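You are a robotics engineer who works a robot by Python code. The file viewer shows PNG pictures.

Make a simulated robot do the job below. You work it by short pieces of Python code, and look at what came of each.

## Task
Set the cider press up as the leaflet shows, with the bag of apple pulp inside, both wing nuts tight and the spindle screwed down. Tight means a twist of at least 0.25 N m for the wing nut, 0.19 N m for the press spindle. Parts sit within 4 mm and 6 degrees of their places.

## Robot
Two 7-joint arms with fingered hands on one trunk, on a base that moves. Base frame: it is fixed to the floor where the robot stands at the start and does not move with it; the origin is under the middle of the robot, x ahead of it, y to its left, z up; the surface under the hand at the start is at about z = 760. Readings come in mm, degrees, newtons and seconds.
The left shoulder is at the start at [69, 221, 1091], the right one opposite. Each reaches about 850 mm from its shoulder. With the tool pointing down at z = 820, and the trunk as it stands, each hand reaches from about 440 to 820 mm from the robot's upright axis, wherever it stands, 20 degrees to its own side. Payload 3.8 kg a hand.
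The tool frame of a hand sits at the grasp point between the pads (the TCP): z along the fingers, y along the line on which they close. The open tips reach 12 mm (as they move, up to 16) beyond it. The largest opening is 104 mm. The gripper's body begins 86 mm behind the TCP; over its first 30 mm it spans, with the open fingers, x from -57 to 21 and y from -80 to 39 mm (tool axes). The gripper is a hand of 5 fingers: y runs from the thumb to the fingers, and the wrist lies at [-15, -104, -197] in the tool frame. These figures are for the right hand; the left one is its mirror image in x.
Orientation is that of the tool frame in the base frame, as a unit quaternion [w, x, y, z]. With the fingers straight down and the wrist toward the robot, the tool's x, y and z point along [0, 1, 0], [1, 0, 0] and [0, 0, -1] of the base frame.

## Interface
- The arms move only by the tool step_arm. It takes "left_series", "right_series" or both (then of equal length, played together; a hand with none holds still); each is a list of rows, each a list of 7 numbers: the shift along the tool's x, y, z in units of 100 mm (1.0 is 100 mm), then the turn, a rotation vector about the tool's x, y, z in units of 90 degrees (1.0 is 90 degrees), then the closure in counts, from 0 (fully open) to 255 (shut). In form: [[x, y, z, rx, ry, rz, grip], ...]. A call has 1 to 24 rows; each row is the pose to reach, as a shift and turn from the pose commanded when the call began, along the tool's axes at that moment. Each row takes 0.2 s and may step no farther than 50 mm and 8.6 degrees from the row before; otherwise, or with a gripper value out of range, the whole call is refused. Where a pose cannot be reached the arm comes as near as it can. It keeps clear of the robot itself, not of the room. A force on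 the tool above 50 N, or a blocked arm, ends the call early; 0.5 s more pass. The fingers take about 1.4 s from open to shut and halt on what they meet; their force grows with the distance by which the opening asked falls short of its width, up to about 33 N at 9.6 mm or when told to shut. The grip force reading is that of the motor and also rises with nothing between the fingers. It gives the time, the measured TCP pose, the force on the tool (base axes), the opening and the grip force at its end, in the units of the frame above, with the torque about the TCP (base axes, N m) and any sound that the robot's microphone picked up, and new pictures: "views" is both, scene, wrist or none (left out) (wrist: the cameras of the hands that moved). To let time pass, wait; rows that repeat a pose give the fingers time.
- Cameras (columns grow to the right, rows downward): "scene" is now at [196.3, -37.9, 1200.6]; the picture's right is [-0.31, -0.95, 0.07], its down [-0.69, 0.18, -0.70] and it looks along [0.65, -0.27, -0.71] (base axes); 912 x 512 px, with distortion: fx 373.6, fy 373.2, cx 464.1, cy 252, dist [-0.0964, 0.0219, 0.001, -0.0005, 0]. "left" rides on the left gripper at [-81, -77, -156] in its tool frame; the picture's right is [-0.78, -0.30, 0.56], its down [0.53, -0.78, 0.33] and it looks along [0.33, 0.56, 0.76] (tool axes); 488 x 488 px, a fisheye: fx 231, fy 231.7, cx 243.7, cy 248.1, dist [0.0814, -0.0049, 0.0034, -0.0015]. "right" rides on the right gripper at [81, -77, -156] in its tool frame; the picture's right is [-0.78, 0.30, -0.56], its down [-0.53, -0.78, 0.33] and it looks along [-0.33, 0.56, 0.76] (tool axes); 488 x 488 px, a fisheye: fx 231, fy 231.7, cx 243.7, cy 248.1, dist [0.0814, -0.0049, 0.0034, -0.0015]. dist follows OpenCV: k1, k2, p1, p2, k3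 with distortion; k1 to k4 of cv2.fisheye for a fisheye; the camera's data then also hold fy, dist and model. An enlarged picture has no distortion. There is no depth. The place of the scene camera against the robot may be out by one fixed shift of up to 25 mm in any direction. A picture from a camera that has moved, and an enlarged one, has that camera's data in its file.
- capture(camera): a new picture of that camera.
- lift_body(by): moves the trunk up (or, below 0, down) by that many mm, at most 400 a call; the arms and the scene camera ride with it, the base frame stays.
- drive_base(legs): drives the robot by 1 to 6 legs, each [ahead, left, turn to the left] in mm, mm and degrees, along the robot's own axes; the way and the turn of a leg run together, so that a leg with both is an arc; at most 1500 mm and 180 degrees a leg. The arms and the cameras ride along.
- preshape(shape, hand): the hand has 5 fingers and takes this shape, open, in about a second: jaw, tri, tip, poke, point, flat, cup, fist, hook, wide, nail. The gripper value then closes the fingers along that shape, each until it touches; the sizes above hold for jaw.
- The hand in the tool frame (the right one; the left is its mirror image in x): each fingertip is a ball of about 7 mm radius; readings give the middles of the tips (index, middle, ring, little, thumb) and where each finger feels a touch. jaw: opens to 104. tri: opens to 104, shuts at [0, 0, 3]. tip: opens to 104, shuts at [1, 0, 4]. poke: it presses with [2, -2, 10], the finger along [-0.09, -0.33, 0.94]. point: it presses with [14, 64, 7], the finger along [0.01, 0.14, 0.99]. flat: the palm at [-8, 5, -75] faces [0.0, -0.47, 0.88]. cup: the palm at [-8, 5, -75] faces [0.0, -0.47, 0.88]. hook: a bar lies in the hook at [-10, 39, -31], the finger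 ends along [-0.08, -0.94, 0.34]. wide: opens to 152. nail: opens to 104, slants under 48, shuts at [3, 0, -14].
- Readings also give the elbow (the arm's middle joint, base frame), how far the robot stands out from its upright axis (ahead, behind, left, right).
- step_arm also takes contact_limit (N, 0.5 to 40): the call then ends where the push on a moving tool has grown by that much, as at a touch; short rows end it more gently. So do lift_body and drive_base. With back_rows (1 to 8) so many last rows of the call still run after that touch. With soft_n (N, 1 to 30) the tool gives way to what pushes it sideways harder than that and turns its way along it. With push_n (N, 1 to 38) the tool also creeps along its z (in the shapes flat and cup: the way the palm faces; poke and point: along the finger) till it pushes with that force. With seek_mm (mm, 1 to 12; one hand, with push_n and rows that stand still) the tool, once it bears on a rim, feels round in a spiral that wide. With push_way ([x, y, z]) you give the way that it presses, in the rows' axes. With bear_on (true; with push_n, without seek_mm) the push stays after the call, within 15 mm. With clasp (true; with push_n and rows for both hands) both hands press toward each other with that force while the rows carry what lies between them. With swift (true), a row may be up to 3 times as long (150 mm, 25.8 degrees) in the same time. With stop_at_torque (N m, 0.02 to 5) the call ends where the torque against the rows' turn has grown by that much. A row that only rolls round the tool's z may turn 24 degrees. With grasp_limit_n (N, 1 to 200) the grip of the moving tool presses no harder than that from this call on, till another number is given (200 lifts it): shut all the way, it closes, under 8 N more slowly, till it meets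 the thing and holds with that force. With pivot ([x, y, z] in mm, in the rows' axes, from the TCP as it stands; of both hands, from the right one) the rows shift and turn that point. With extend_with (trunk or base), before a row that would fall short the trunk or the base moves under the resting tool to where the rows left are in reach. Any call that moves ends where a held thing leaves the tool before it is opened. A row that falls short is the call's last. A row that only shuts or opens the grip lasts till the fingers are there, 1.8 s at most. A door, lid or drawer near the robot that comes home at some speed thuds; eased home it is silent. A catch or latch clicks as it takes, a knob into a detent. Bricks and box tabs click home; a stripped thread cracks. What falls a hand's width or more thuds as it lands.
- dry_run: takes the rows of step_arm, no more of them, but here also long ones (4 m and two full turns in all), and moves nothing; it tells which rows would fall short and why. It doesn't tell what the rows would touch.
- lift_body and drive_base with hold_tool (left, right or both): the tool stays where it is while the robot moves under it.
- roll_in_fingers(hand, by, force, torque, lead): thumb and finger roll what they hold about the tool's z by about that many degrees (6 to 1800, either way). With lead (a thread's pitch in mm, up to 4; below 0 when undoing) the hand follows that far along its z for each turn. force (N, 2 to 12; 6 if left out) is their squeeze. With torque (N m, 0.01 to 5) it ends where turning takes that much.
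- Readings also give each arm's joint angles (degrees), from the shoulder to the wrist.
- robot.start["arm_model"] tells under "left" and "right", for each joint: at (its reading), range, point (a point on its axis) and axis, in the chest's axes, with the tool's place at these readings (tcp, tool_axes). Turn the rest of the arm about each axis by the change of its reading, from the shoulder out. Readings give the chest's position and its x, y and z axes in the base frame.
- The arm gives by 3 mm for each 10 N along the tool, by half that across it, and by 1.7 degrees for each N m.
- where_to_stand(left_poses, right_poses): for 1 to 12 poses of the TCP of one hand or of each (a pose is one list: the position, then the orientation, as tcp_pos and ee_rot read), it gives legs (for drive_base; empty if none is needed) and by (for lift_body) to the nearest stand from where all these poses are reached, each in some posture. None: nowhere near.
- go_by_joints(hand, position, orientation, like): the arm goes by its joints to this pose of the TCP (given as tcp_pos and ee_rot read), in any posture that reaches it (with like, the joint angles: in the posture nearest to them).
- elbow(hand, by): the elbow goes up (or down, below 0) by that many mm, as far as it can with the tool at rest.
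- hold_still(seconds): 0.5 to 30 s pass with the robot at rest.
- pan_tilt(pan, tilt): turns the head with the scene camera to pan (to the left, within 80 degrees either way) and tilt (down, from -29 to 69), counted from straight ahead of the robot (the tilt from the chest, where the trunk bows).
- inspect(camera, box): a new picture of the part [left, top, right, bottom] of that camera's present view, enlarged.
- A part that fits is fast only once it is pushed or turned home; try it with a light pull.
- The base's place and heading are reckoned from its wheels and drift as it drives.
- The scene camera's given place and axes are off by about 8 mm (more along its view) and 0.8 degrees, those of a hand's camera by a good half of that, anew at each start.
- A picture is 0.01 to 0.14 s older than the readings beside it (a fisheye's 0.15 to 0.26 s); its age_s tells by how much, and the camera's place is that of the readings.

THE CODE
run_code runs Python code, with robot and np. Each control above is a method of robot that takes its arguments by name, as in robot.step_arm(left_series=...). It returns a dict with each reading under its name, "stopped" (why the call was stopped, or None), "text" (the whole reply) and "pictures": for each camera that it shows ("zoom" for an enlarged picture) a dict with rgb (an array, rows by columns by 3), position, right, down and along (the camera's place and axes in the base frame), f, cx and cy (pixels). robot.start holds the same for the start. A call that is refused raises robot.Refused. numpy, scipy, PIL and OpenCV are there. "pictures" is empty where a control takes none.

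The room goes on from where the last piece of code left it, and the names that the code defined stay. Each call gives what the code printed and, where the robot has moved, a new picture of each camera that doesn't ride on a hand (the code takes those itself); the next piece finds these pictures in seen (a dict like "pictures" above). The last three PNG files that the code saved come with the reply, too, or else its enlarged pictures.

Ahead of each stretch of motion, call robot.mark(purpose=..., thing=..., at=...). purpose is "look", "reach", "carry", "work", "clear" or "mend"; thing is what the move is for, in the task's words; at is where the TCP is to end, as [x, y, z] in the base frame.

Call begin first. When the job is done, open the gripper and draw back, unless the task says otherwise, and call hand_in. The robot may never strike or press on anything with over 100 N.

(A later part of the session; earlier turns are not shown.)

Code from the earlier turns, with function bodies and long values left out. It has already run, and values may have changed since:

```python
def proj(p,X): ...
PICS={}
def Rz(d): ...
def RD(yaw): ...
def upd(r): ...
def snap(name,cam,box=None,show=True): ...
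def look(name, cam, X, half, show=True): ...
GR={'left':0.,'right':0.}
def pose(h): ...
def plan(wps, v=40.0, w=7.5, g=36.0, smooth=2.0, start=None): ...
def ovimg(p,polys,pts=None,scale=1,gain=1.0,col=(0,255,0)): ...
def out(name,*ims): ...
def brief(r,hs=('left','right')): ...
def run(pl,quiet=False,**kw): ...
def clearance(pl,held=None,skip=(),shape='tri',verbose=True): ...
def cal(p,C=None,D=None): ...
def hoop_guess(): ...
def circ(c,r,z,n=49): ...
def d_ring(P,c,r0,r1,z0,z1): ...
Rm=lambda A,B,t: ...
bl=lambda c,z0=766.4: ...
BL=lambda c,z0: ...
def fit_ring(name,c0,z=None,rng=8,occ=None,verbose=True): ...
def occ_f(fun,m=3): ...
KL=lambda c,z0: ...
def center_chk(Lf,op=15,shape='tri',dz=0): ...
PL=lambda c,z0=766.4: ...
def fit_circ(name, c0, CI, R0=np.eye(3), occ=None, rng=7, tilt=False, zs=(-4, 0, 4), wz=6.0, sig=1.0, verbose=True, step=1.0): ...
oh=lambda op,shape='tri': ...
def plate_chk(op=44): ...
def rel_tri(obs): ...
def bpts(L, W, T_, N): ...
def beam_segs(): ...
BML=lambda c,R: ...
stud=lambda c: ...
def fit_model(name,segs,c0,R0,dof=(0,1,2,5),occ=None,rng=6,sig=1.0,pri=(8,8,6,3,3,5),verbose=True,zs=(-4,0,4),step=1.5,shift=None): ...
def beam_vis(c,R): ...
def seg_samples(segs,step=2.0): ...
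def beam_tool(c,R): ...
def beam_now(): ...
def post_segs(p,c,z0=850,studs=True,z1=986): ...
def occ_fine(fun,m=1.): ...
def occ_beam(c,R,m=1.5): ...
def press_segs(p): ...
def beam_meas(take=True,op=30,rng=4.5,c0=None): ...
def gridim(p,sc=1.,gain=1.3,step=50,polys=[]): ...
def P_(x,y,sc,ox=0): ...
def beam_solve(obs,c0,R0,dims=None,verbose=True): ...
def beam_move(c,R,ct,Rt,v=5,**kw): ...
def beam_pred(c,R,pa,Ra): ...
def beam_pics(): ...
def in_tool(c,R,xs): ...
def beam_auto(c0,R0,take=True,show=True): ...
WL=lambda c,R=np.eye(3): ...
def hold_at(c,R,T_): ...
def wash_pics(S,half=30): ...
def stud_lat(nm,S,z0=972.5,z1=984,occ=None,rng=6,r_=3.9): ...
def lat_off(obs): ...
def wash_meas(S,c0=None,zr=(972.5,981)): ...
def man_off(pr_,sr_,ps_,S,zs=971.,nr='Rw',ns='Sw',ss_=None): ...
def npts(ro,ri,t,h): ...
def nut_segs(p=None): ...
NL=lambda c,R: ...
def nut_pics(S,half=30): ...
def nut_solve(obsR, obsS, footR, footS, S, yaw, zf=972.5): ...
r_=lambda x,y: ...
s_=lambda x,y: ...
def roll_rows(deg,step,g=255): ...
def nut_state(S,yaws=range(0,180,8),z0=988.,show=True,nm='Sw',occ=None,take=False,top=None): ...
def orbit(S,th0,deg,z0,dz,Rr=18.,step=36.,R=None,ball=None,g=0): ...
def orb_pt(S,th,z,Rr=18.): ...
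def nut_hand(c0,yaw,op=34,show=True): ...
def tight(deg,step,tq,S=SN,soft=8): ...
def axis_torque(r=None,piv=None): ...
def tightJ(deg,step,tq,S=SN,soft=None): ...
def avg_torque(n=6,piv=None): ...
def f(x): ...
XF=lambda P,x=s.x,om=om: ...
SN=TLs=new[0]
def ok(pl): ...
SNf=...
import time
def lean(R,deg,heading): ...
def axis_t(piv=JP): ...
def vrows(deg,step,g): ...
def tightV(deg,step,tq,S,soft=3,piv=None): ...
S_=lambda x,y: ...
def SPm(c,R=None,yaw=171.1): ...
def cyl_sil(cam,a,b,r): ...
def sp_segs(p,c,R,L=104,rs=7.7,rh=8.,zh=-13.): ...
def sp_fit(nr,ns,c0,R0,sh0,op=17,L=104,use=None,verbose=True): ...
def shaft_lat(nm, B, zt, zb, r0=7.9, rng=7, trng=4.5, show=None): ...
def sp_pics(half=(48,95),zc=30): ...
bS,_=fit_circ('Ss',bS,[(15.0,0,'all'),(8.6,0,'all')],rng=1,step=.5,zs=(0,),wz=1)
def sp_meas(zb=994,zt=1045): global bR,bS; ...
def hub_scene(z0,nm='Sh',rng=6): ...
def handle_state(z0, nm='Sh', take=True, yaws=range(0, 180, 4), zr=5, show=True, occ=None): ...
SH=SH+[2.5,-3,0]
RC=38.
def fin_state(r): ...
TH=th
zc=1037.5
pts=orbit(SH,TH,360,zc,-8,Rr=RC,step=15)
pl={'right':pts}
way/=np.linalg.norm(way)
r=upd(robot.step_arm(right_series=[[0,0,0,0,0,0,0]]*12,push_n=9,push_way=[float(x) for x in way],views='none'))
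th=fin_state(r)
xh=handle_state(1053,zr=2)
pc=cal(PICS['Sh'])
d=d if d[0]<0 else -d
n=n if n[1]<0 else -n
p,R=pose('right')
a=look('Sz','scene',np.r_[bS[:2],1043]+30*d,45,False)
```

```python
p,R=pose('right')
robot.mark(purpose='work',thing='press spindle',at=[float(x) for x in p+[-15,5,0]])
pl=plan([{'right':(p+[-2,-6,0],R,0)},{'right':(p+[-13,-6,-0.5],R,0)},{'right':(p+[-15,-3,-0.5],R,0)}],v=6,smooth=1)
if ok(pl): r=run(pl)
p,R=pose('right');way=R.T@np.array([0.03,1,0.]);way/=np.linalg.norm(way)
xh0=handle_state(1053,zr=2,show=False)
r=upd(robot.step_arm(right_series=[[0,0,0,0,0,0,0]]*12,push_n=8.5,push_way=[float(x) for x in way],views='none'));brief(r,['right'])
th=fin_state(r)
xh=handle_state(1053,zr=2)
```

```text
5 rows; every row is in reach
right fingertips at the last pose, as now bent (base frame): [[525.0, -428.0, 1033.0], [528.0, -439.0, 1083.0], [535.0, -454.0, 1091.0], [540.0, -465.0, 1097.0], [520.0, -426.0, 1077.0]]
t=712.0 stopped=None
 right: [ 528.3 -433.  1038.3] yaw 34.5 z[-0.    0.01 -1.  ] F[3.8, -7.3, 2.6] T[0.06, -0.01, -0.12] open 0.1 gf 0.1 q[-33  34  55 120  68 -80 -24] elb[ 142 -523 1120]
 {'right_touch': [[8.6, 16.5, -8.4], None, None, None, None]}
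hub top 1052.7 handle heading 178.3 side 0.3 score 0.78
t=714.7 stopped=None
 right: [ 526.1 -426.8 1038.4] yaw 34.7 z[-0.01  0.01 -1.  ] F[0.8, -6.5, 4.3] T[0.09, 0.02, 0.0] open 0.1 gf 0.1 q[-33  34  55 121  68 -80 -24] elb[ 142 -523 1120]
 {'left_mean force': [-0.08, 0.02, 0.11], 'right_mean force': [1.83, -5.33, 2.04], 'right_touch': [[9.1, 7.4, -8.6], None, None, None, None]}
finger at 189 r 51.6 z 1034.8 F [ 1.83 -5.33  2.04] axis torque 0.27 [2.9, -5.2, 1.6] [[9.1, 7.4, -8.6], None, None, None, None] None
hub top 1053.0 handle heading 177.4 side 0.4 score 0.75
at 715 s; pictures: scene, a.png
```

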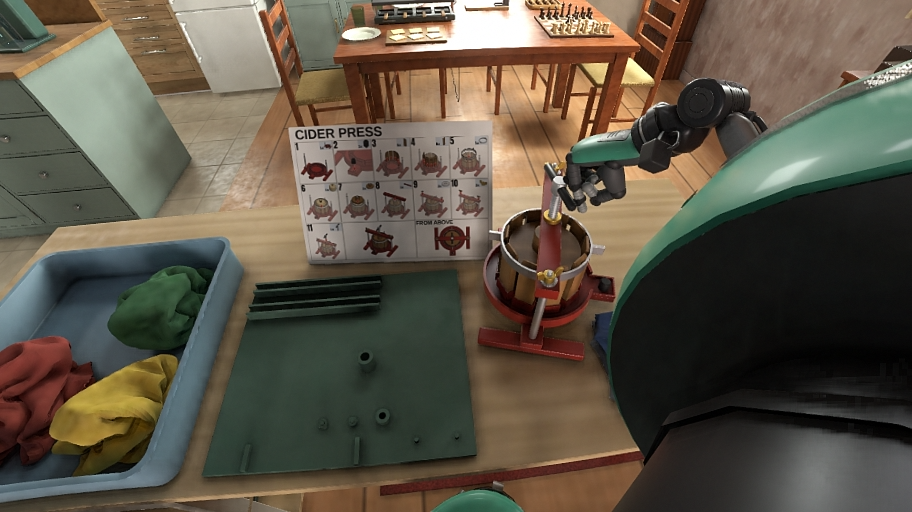

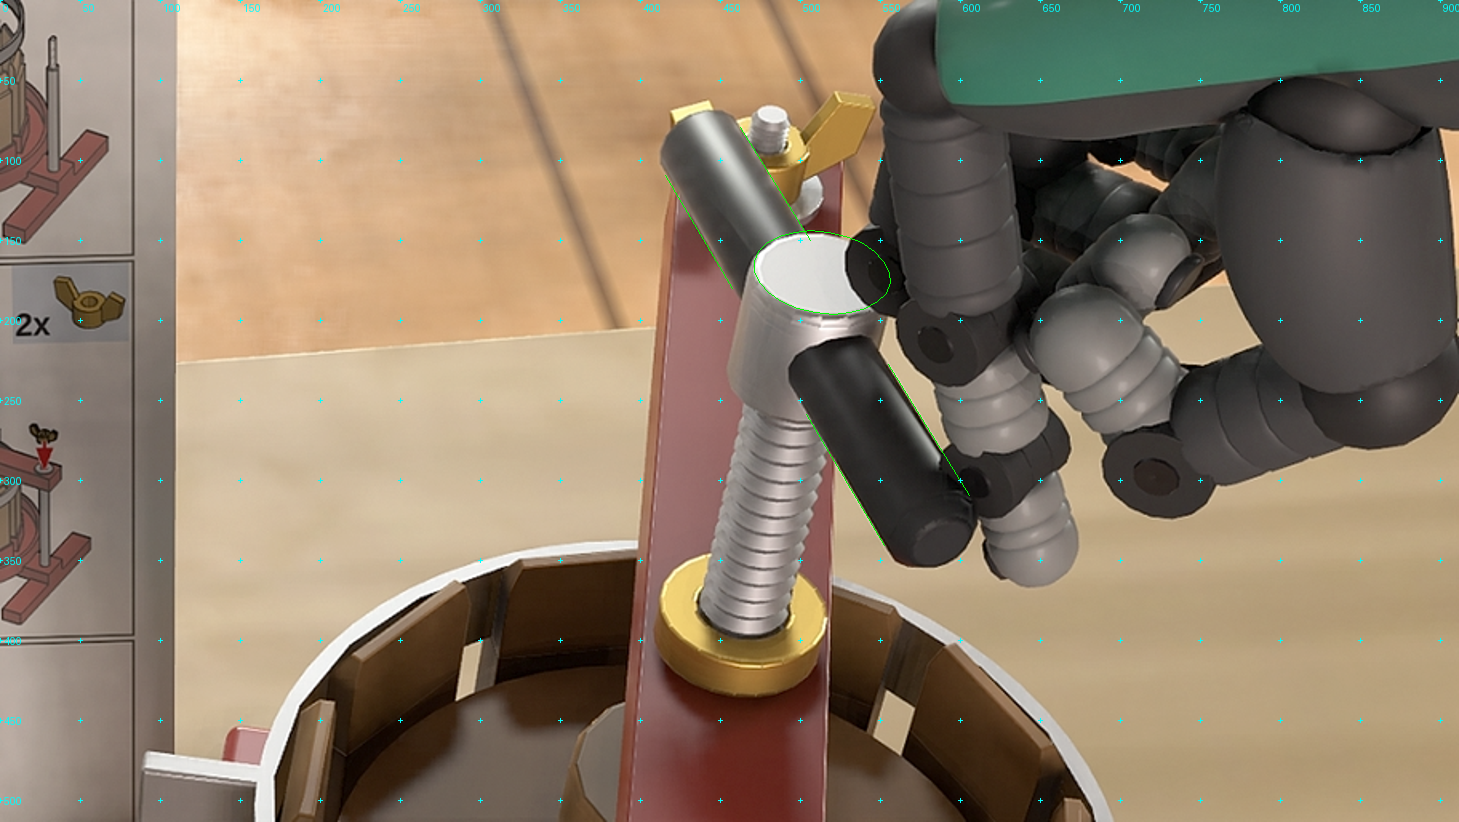

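```python
b1=snap('lf1','scene',[352,222,412,256],False)
b2=snap('lf2','scene',[305,226,361,258],False)
out('a',gridim(b1,1.9,gain=1.6));out('b',gridim(b2,1.9,gain=1.6))
l=snap('lc','left',None,False);print(proj(l,[575,-404,943]));out('c',ovimg(l,[],pts=np.array([[575,-404,943.]]),scale=1.5))
```

```text
[[706.5  183.18]]
at 715 s; pictures: a.png, b.png, c.png
```

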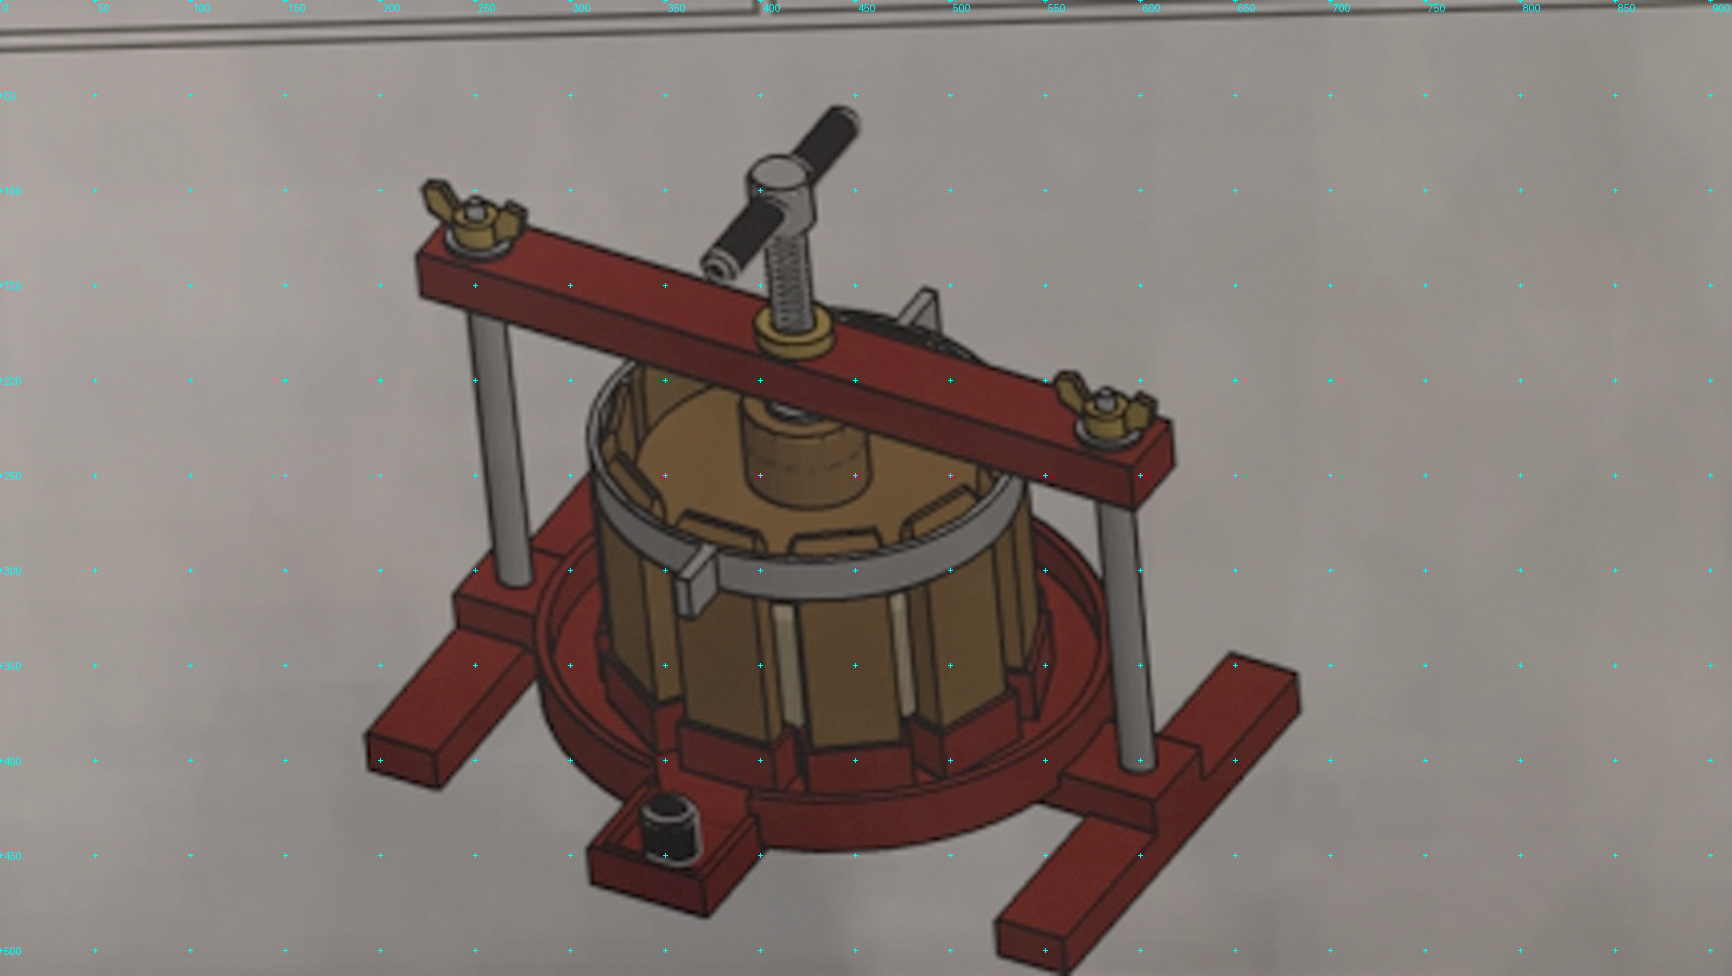

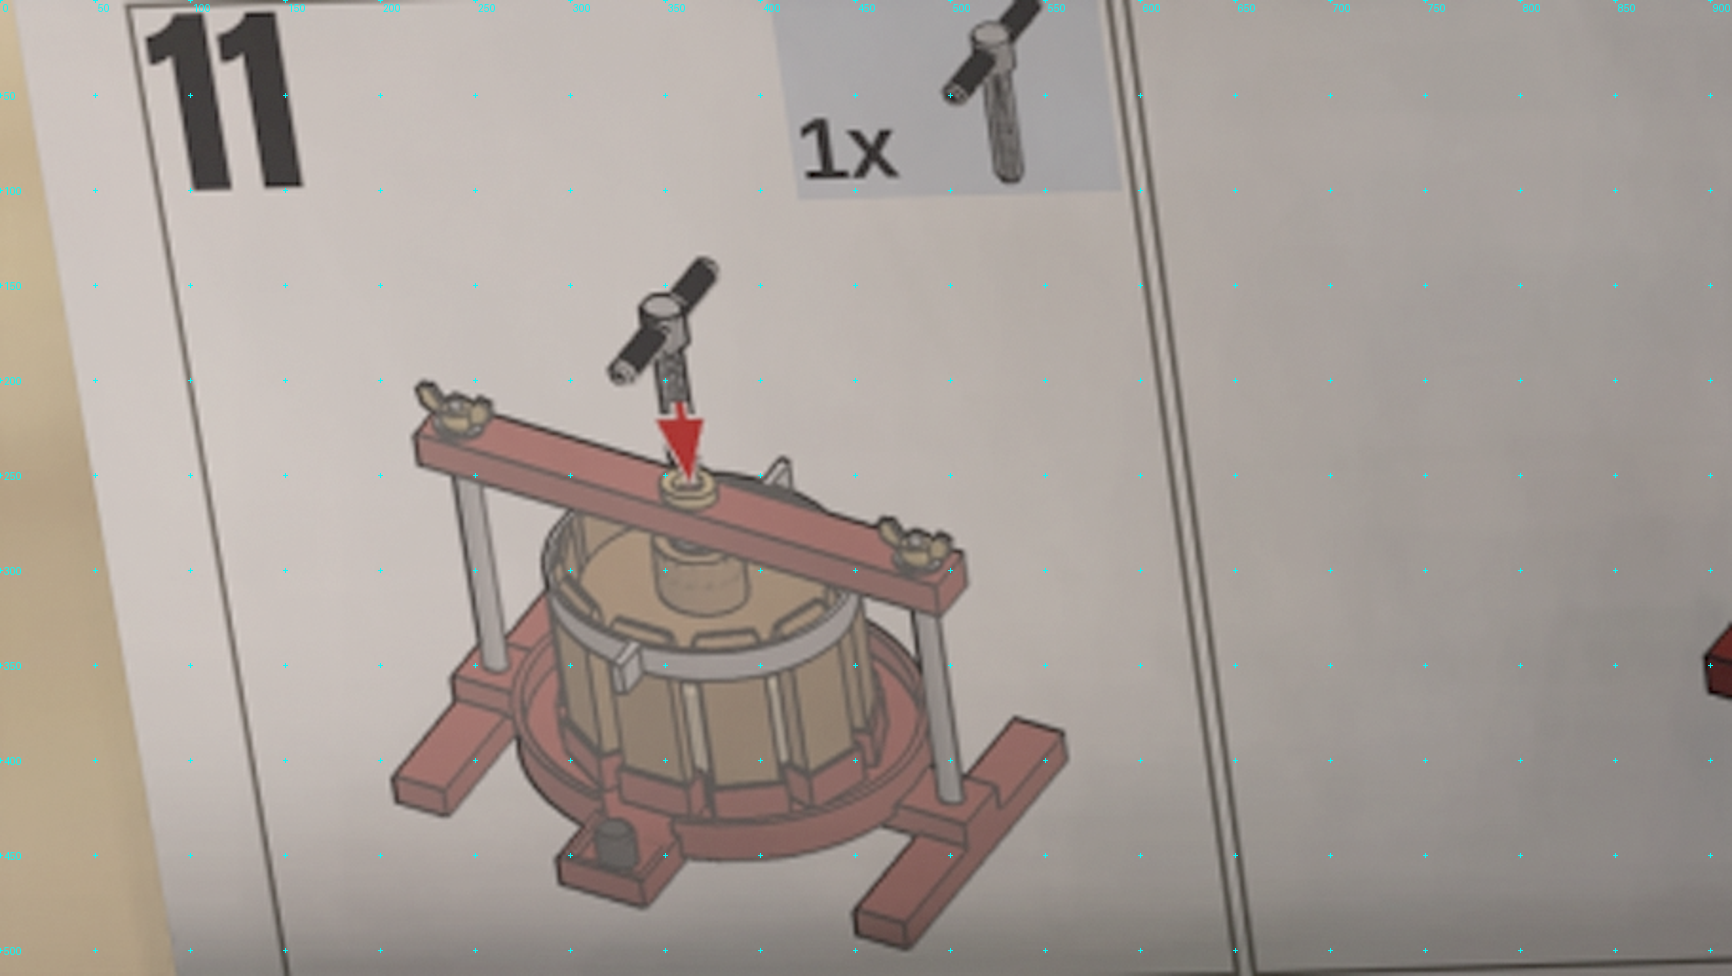

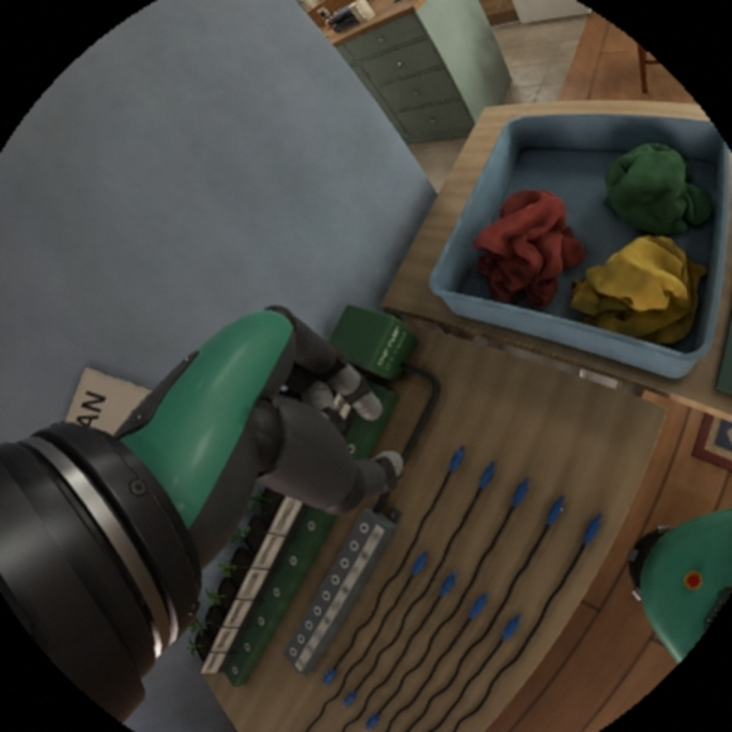

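```python
p,R=pose('right');way=R.T@np.array([0.1,1,0.]);way/=np.linalg.norm(way)
r=upd(robot.step_arm(right_series=[[0,0,0,0,0,0,0]]*8,push_n=9,push_way=[float(x) for x in way],views='none'));brief(r,['right'])
th=fin_state(r)
xh=handle_state(1053,zr=2)
```

```text
t=716.8 stopped=None
 right: [ 527.  -423.8 1037. ] yaw 34.7 z[-0.01  0.01 -1.  ] F[-0.1, -7.3, 2.2] T[0.08, 0.02, 0.02] open 0.1 gf 0.1 q[-33  35  54 121  68 -80 -23] elb[ 142 -523 1120]
 {'left_mean force': [-0.05, 0.04, 0.16], 'right_mean force': [0.95, -6.95, 3.6], 'right_touch': [[9.5, 4.4, -6.9], None, None, None, None]}
finger at 186 r 50.4 z 1033.4 F [ 0.95 -6.95  3.6 ] axis torque 0.36 [3.0, -4.1, 0.9] [[9.5, 4.4, -6.9], None, None, None, None] None
hub top 1052.9 handle heading 173.9 side 0.1 score 0.75
at 717 s; pictures: scene, a.png
```

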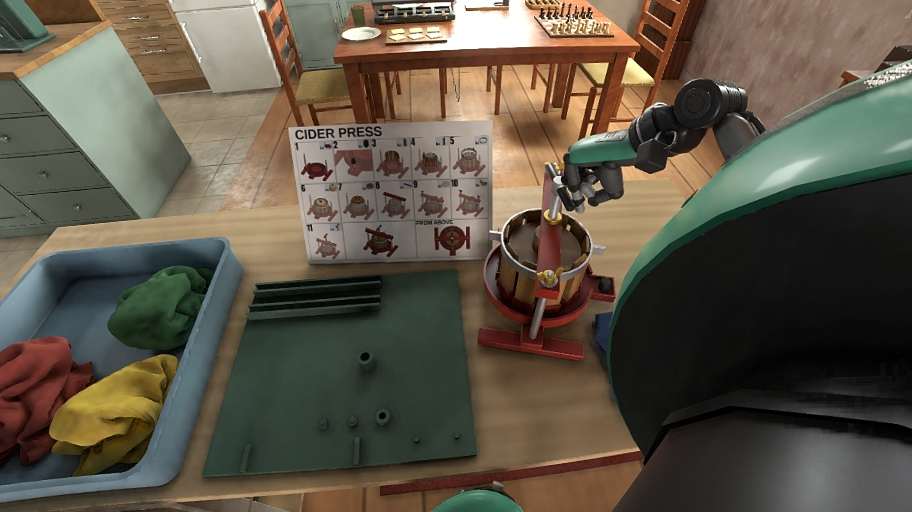

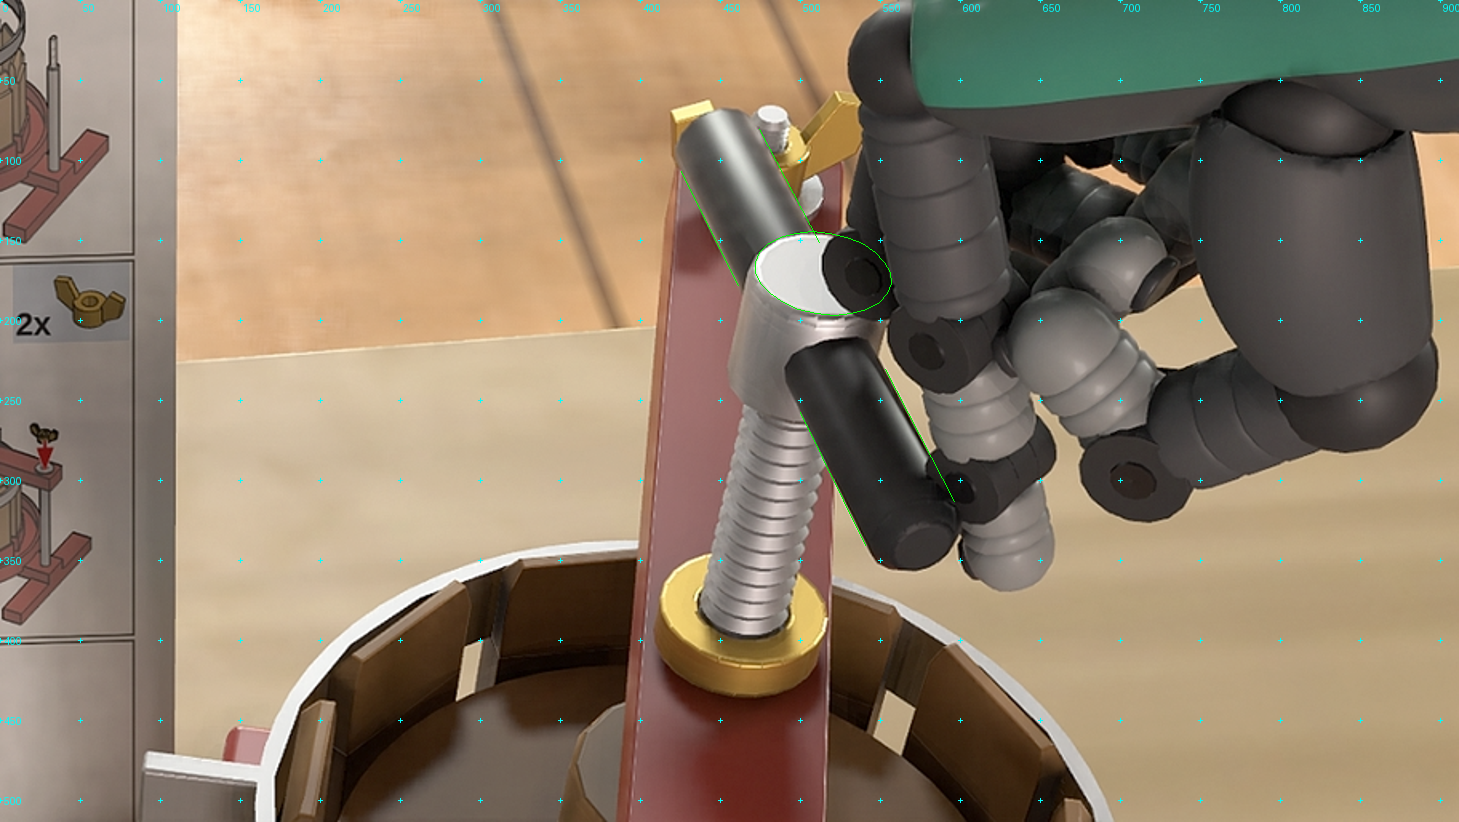

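```python
p,R=pose('right');pL,RL=pose('left')
end=np.array([500.,-570.,1120.])
robot.mark(purpose='clear',thing='press spindle',at=[float(x) for x in end])
wp=[{'right':(p+[-2,-14,3],R,0),'left':(pL,RL,None),'v':8},{'right':(p+[-8,-45,35],R,0),'left':(pL,RL,GR['left']/2),'v':20},{'right':(end,RD(42),0),'left':(pL,RL,0),'v':32}]
pl=plan(wp,smooth=1.5)
clearance({'right':pl['right']},shape='tip',skip=('spindle',))
if ok(pl): r=run(pl)
r=upd(robot.preshape(shape='jaw',hand='right'));GR['right']=0.
brief(r)
time.sleep(0.5)
xh=handle_state(1053,zr=2,show=False)
a=look('fin','scene',np.array([565,-400,905.]),330,False)
b=look('finR','right',np.array([575,-410,920.]),215,False)
out('a',ovimg(a,[],scale=1.9,gain=1.3));out('b',ovimg(b,[],scale=2.2,gain=1.4))
```

```text
clear: r-beam 49@1[ 2 59  3] | r-boss 89@1[ 2 59  3] | r-nutL 95@1[  1 -59   3] | r-placed 103@1[  1 -59   3] | r-postL 112@1[  1 -59   3]
10 rows; every row is in reach
left fingertips at the last pose, as now bent (base frame): [[166.0, 500.0, 1146.0], [144.0, 490.0, 1198.0], [131.0, 499.0, 1207.0], [122.0, 506.0, 1213.0], [140.0, 473.0, 1148.0]]
right fingertips at the last pose, as now bent (base frame): [[494.0, -567.0, 1120.0], [502.0, -576.0, 1168.0], [511.0, -590.0, 1176.0], [517.0, -600.0, 1182.0], [493.0, -565.0, 1162.0]]
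t=719.3 stopped=None
 left: [ 153.4  486.8 1150.5] yaw 45.4 z[-0.01 -0.01 -1.  ] F[0.0, -0.4, -0.1] T[-0.03, -0.03, 0.01] open 95.6 gf 0.0 q[ 45 116 -50 121  82 -47  38] elb[-231  300 1411]
 right: [ 497.  -565.5 1121. ] yaw 42.4 z[ 0. -0. -1.] F[-0.8, -0.5, -0.5] T[0.01, -0.01, 0.01] open 0.1 gf 0.2 q[-35  42  79 102  84 -99 -46] elb[ 159 -552 1154]
t=720.2 stopped=None
 left: [ 153.5  486.7 1150.5] yaw 45.4 z[-0.01 -0.01 -1.  ] F[-0.6, 0.6, 0.1] T[-0.01, 0.04, 0.0] open 95.0 gf 0.1 q[ 45 116 -50 121  82 -47  38] elb[-231  300 1411]
 right: [ 496.7 -565.5 1120.6] yaw 42.4 z[ 0. -0. -1.] F[-0.8, -0.4, 0.6] T[0.01, 0.02, 0.0] open 94.2 gf 0.1 q[-35  42  79 102  84 -99 -46] elb[ 159 -552 1154]
hub top 1052.9 handle heading 174.0 side -0.1 score 0.77
at 723 s; pictures: scene, a.png, b.png
```

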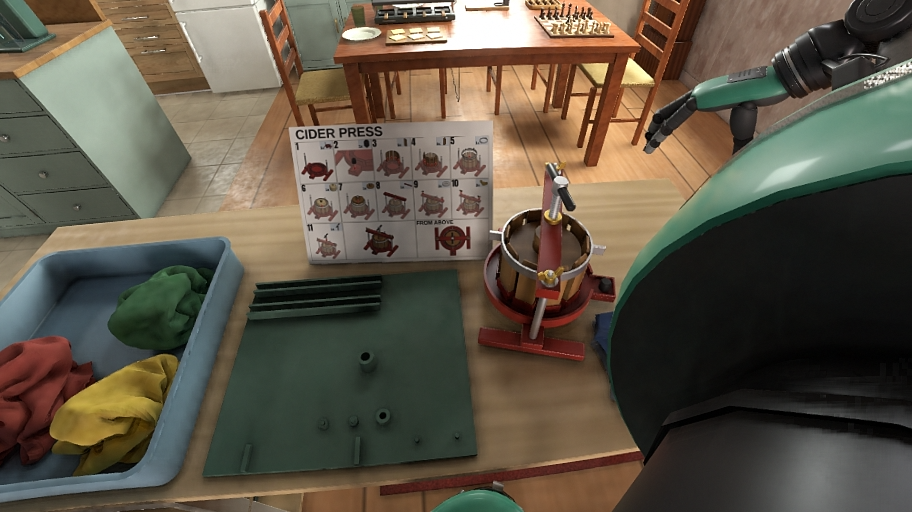

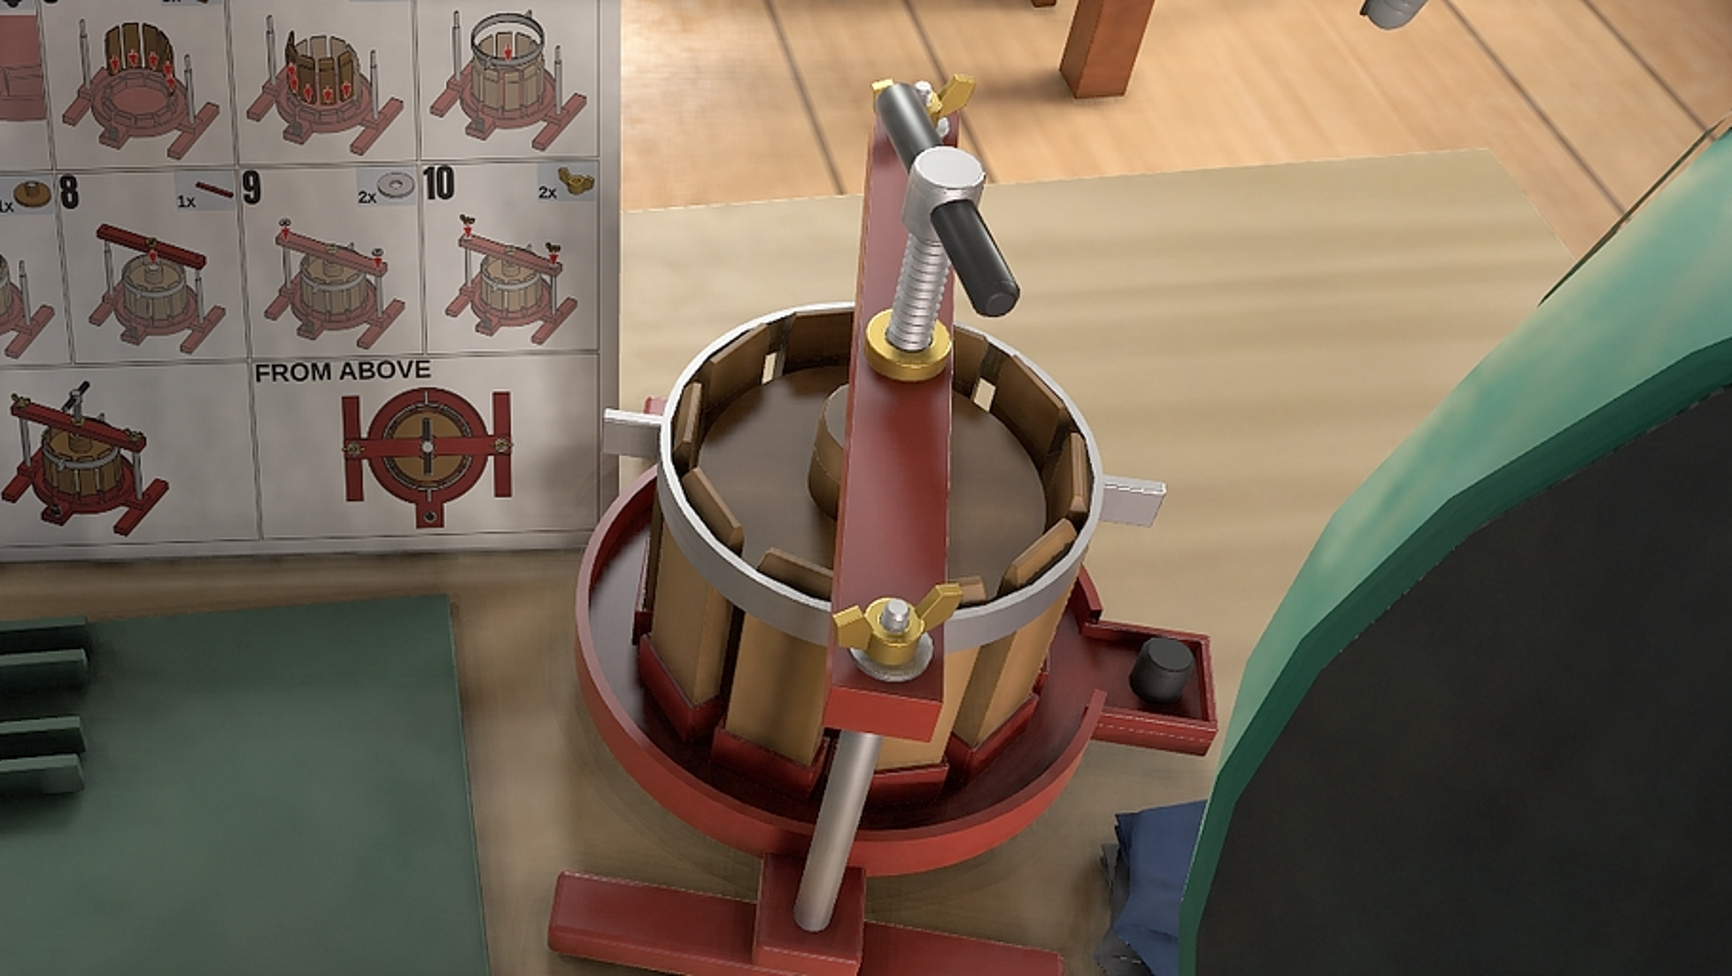

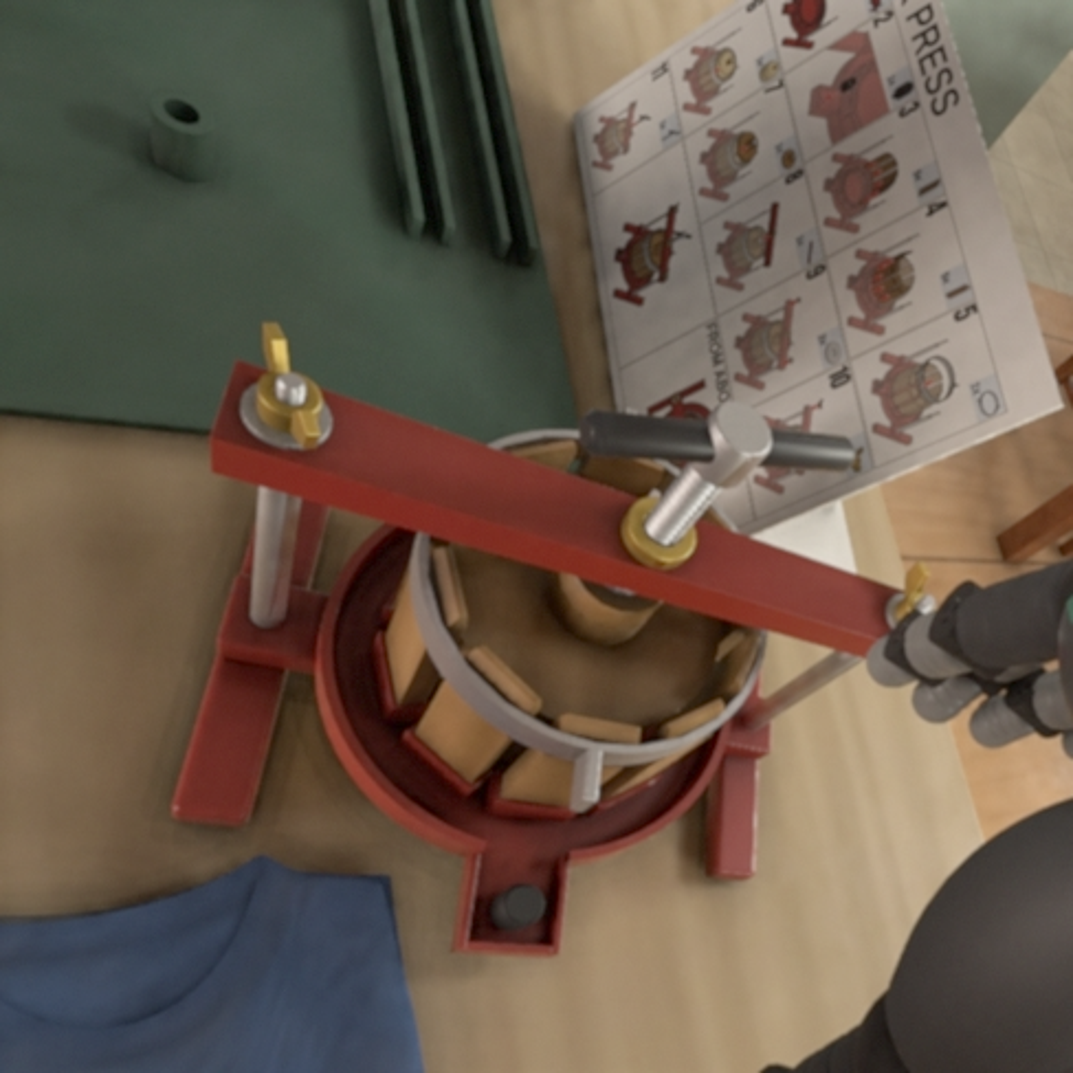

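```python
xn=nut_state(SN,take=True,yaws=range(0,180,6),show=False);imN=ovimg(cal(PICS['Sw']),NL(np.r_[SN[:2],0]+xn[:3],Rz(xn[3])),gain=1.3)
look('Sw','scene',SNf,50,False);imF=ovimg(PICS['Sw'],[],gain=1.3)
pg=snap('pg','scene',[585,270,627,302],False)
u=look('un','right',np.array([572,-414,945.]),50,False)
out('a',imN,imF);out('b',ovimg(pg,[],gain=1.5),ovimg(u,[],gain=1.6,scale=1.3))
print(xn, robot.hold_still(seconds=0.5).get('heard'))
```

```text
nut [ -0.07   0.15 984.09  93.13] score 0.44
[ -0.07   0.15 984.09  93.13] None
at 729 s; pictures: scene, a.png, b.png
```

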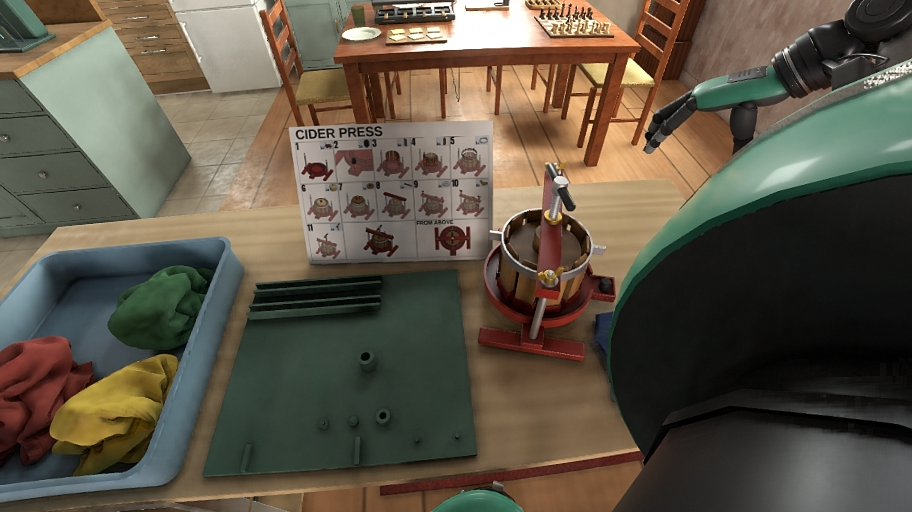

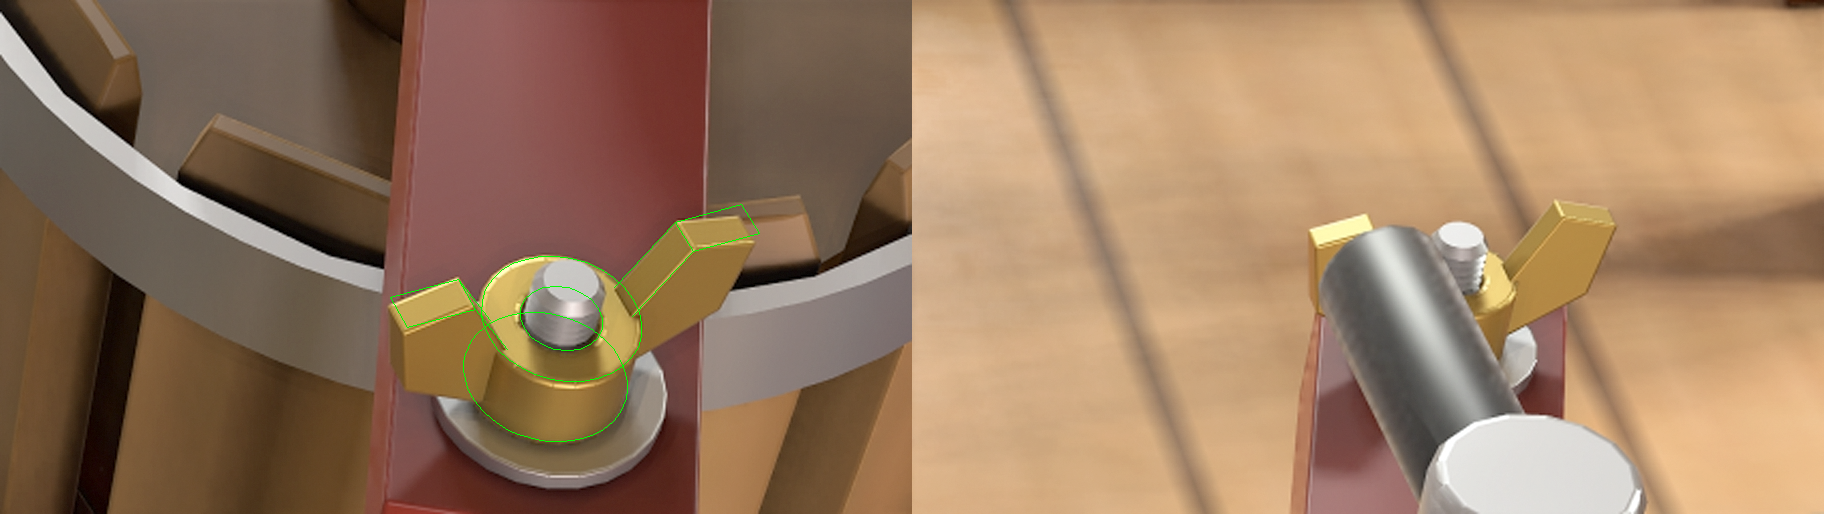

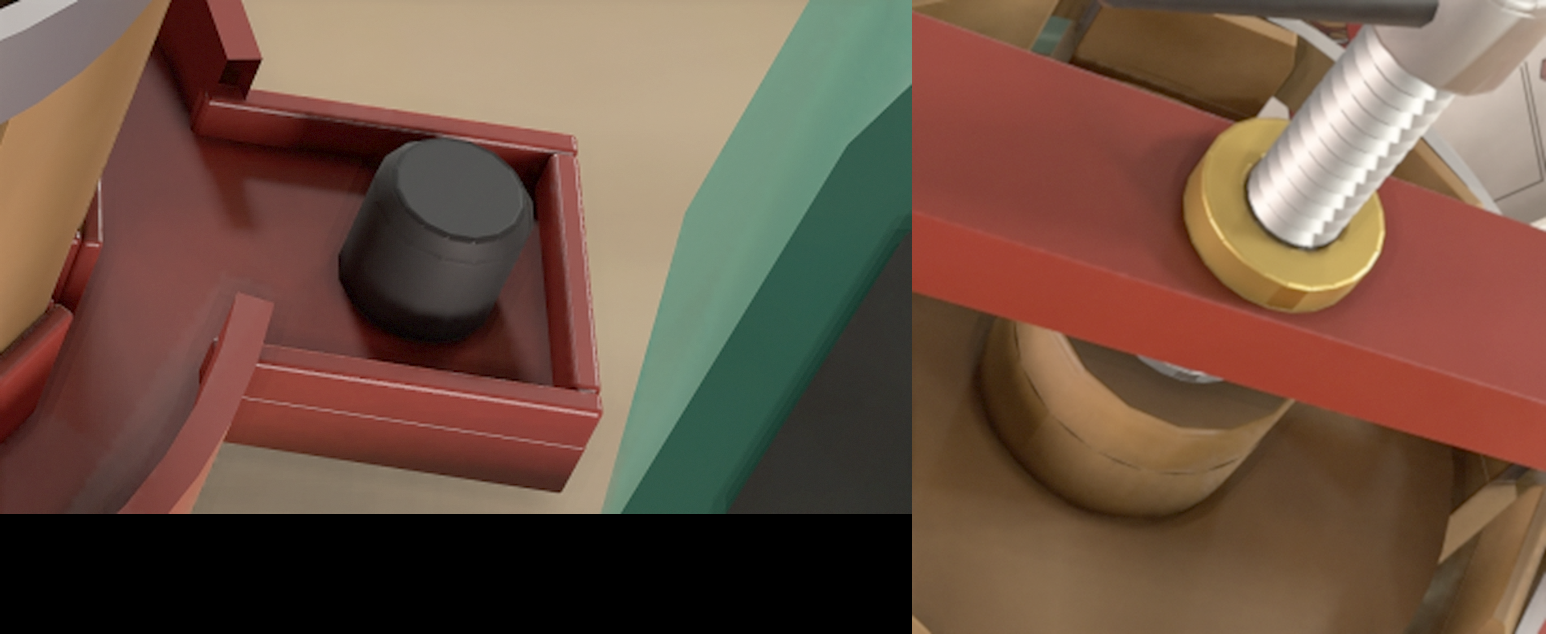

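Request:
hand_in()

```text
Handed in.
```

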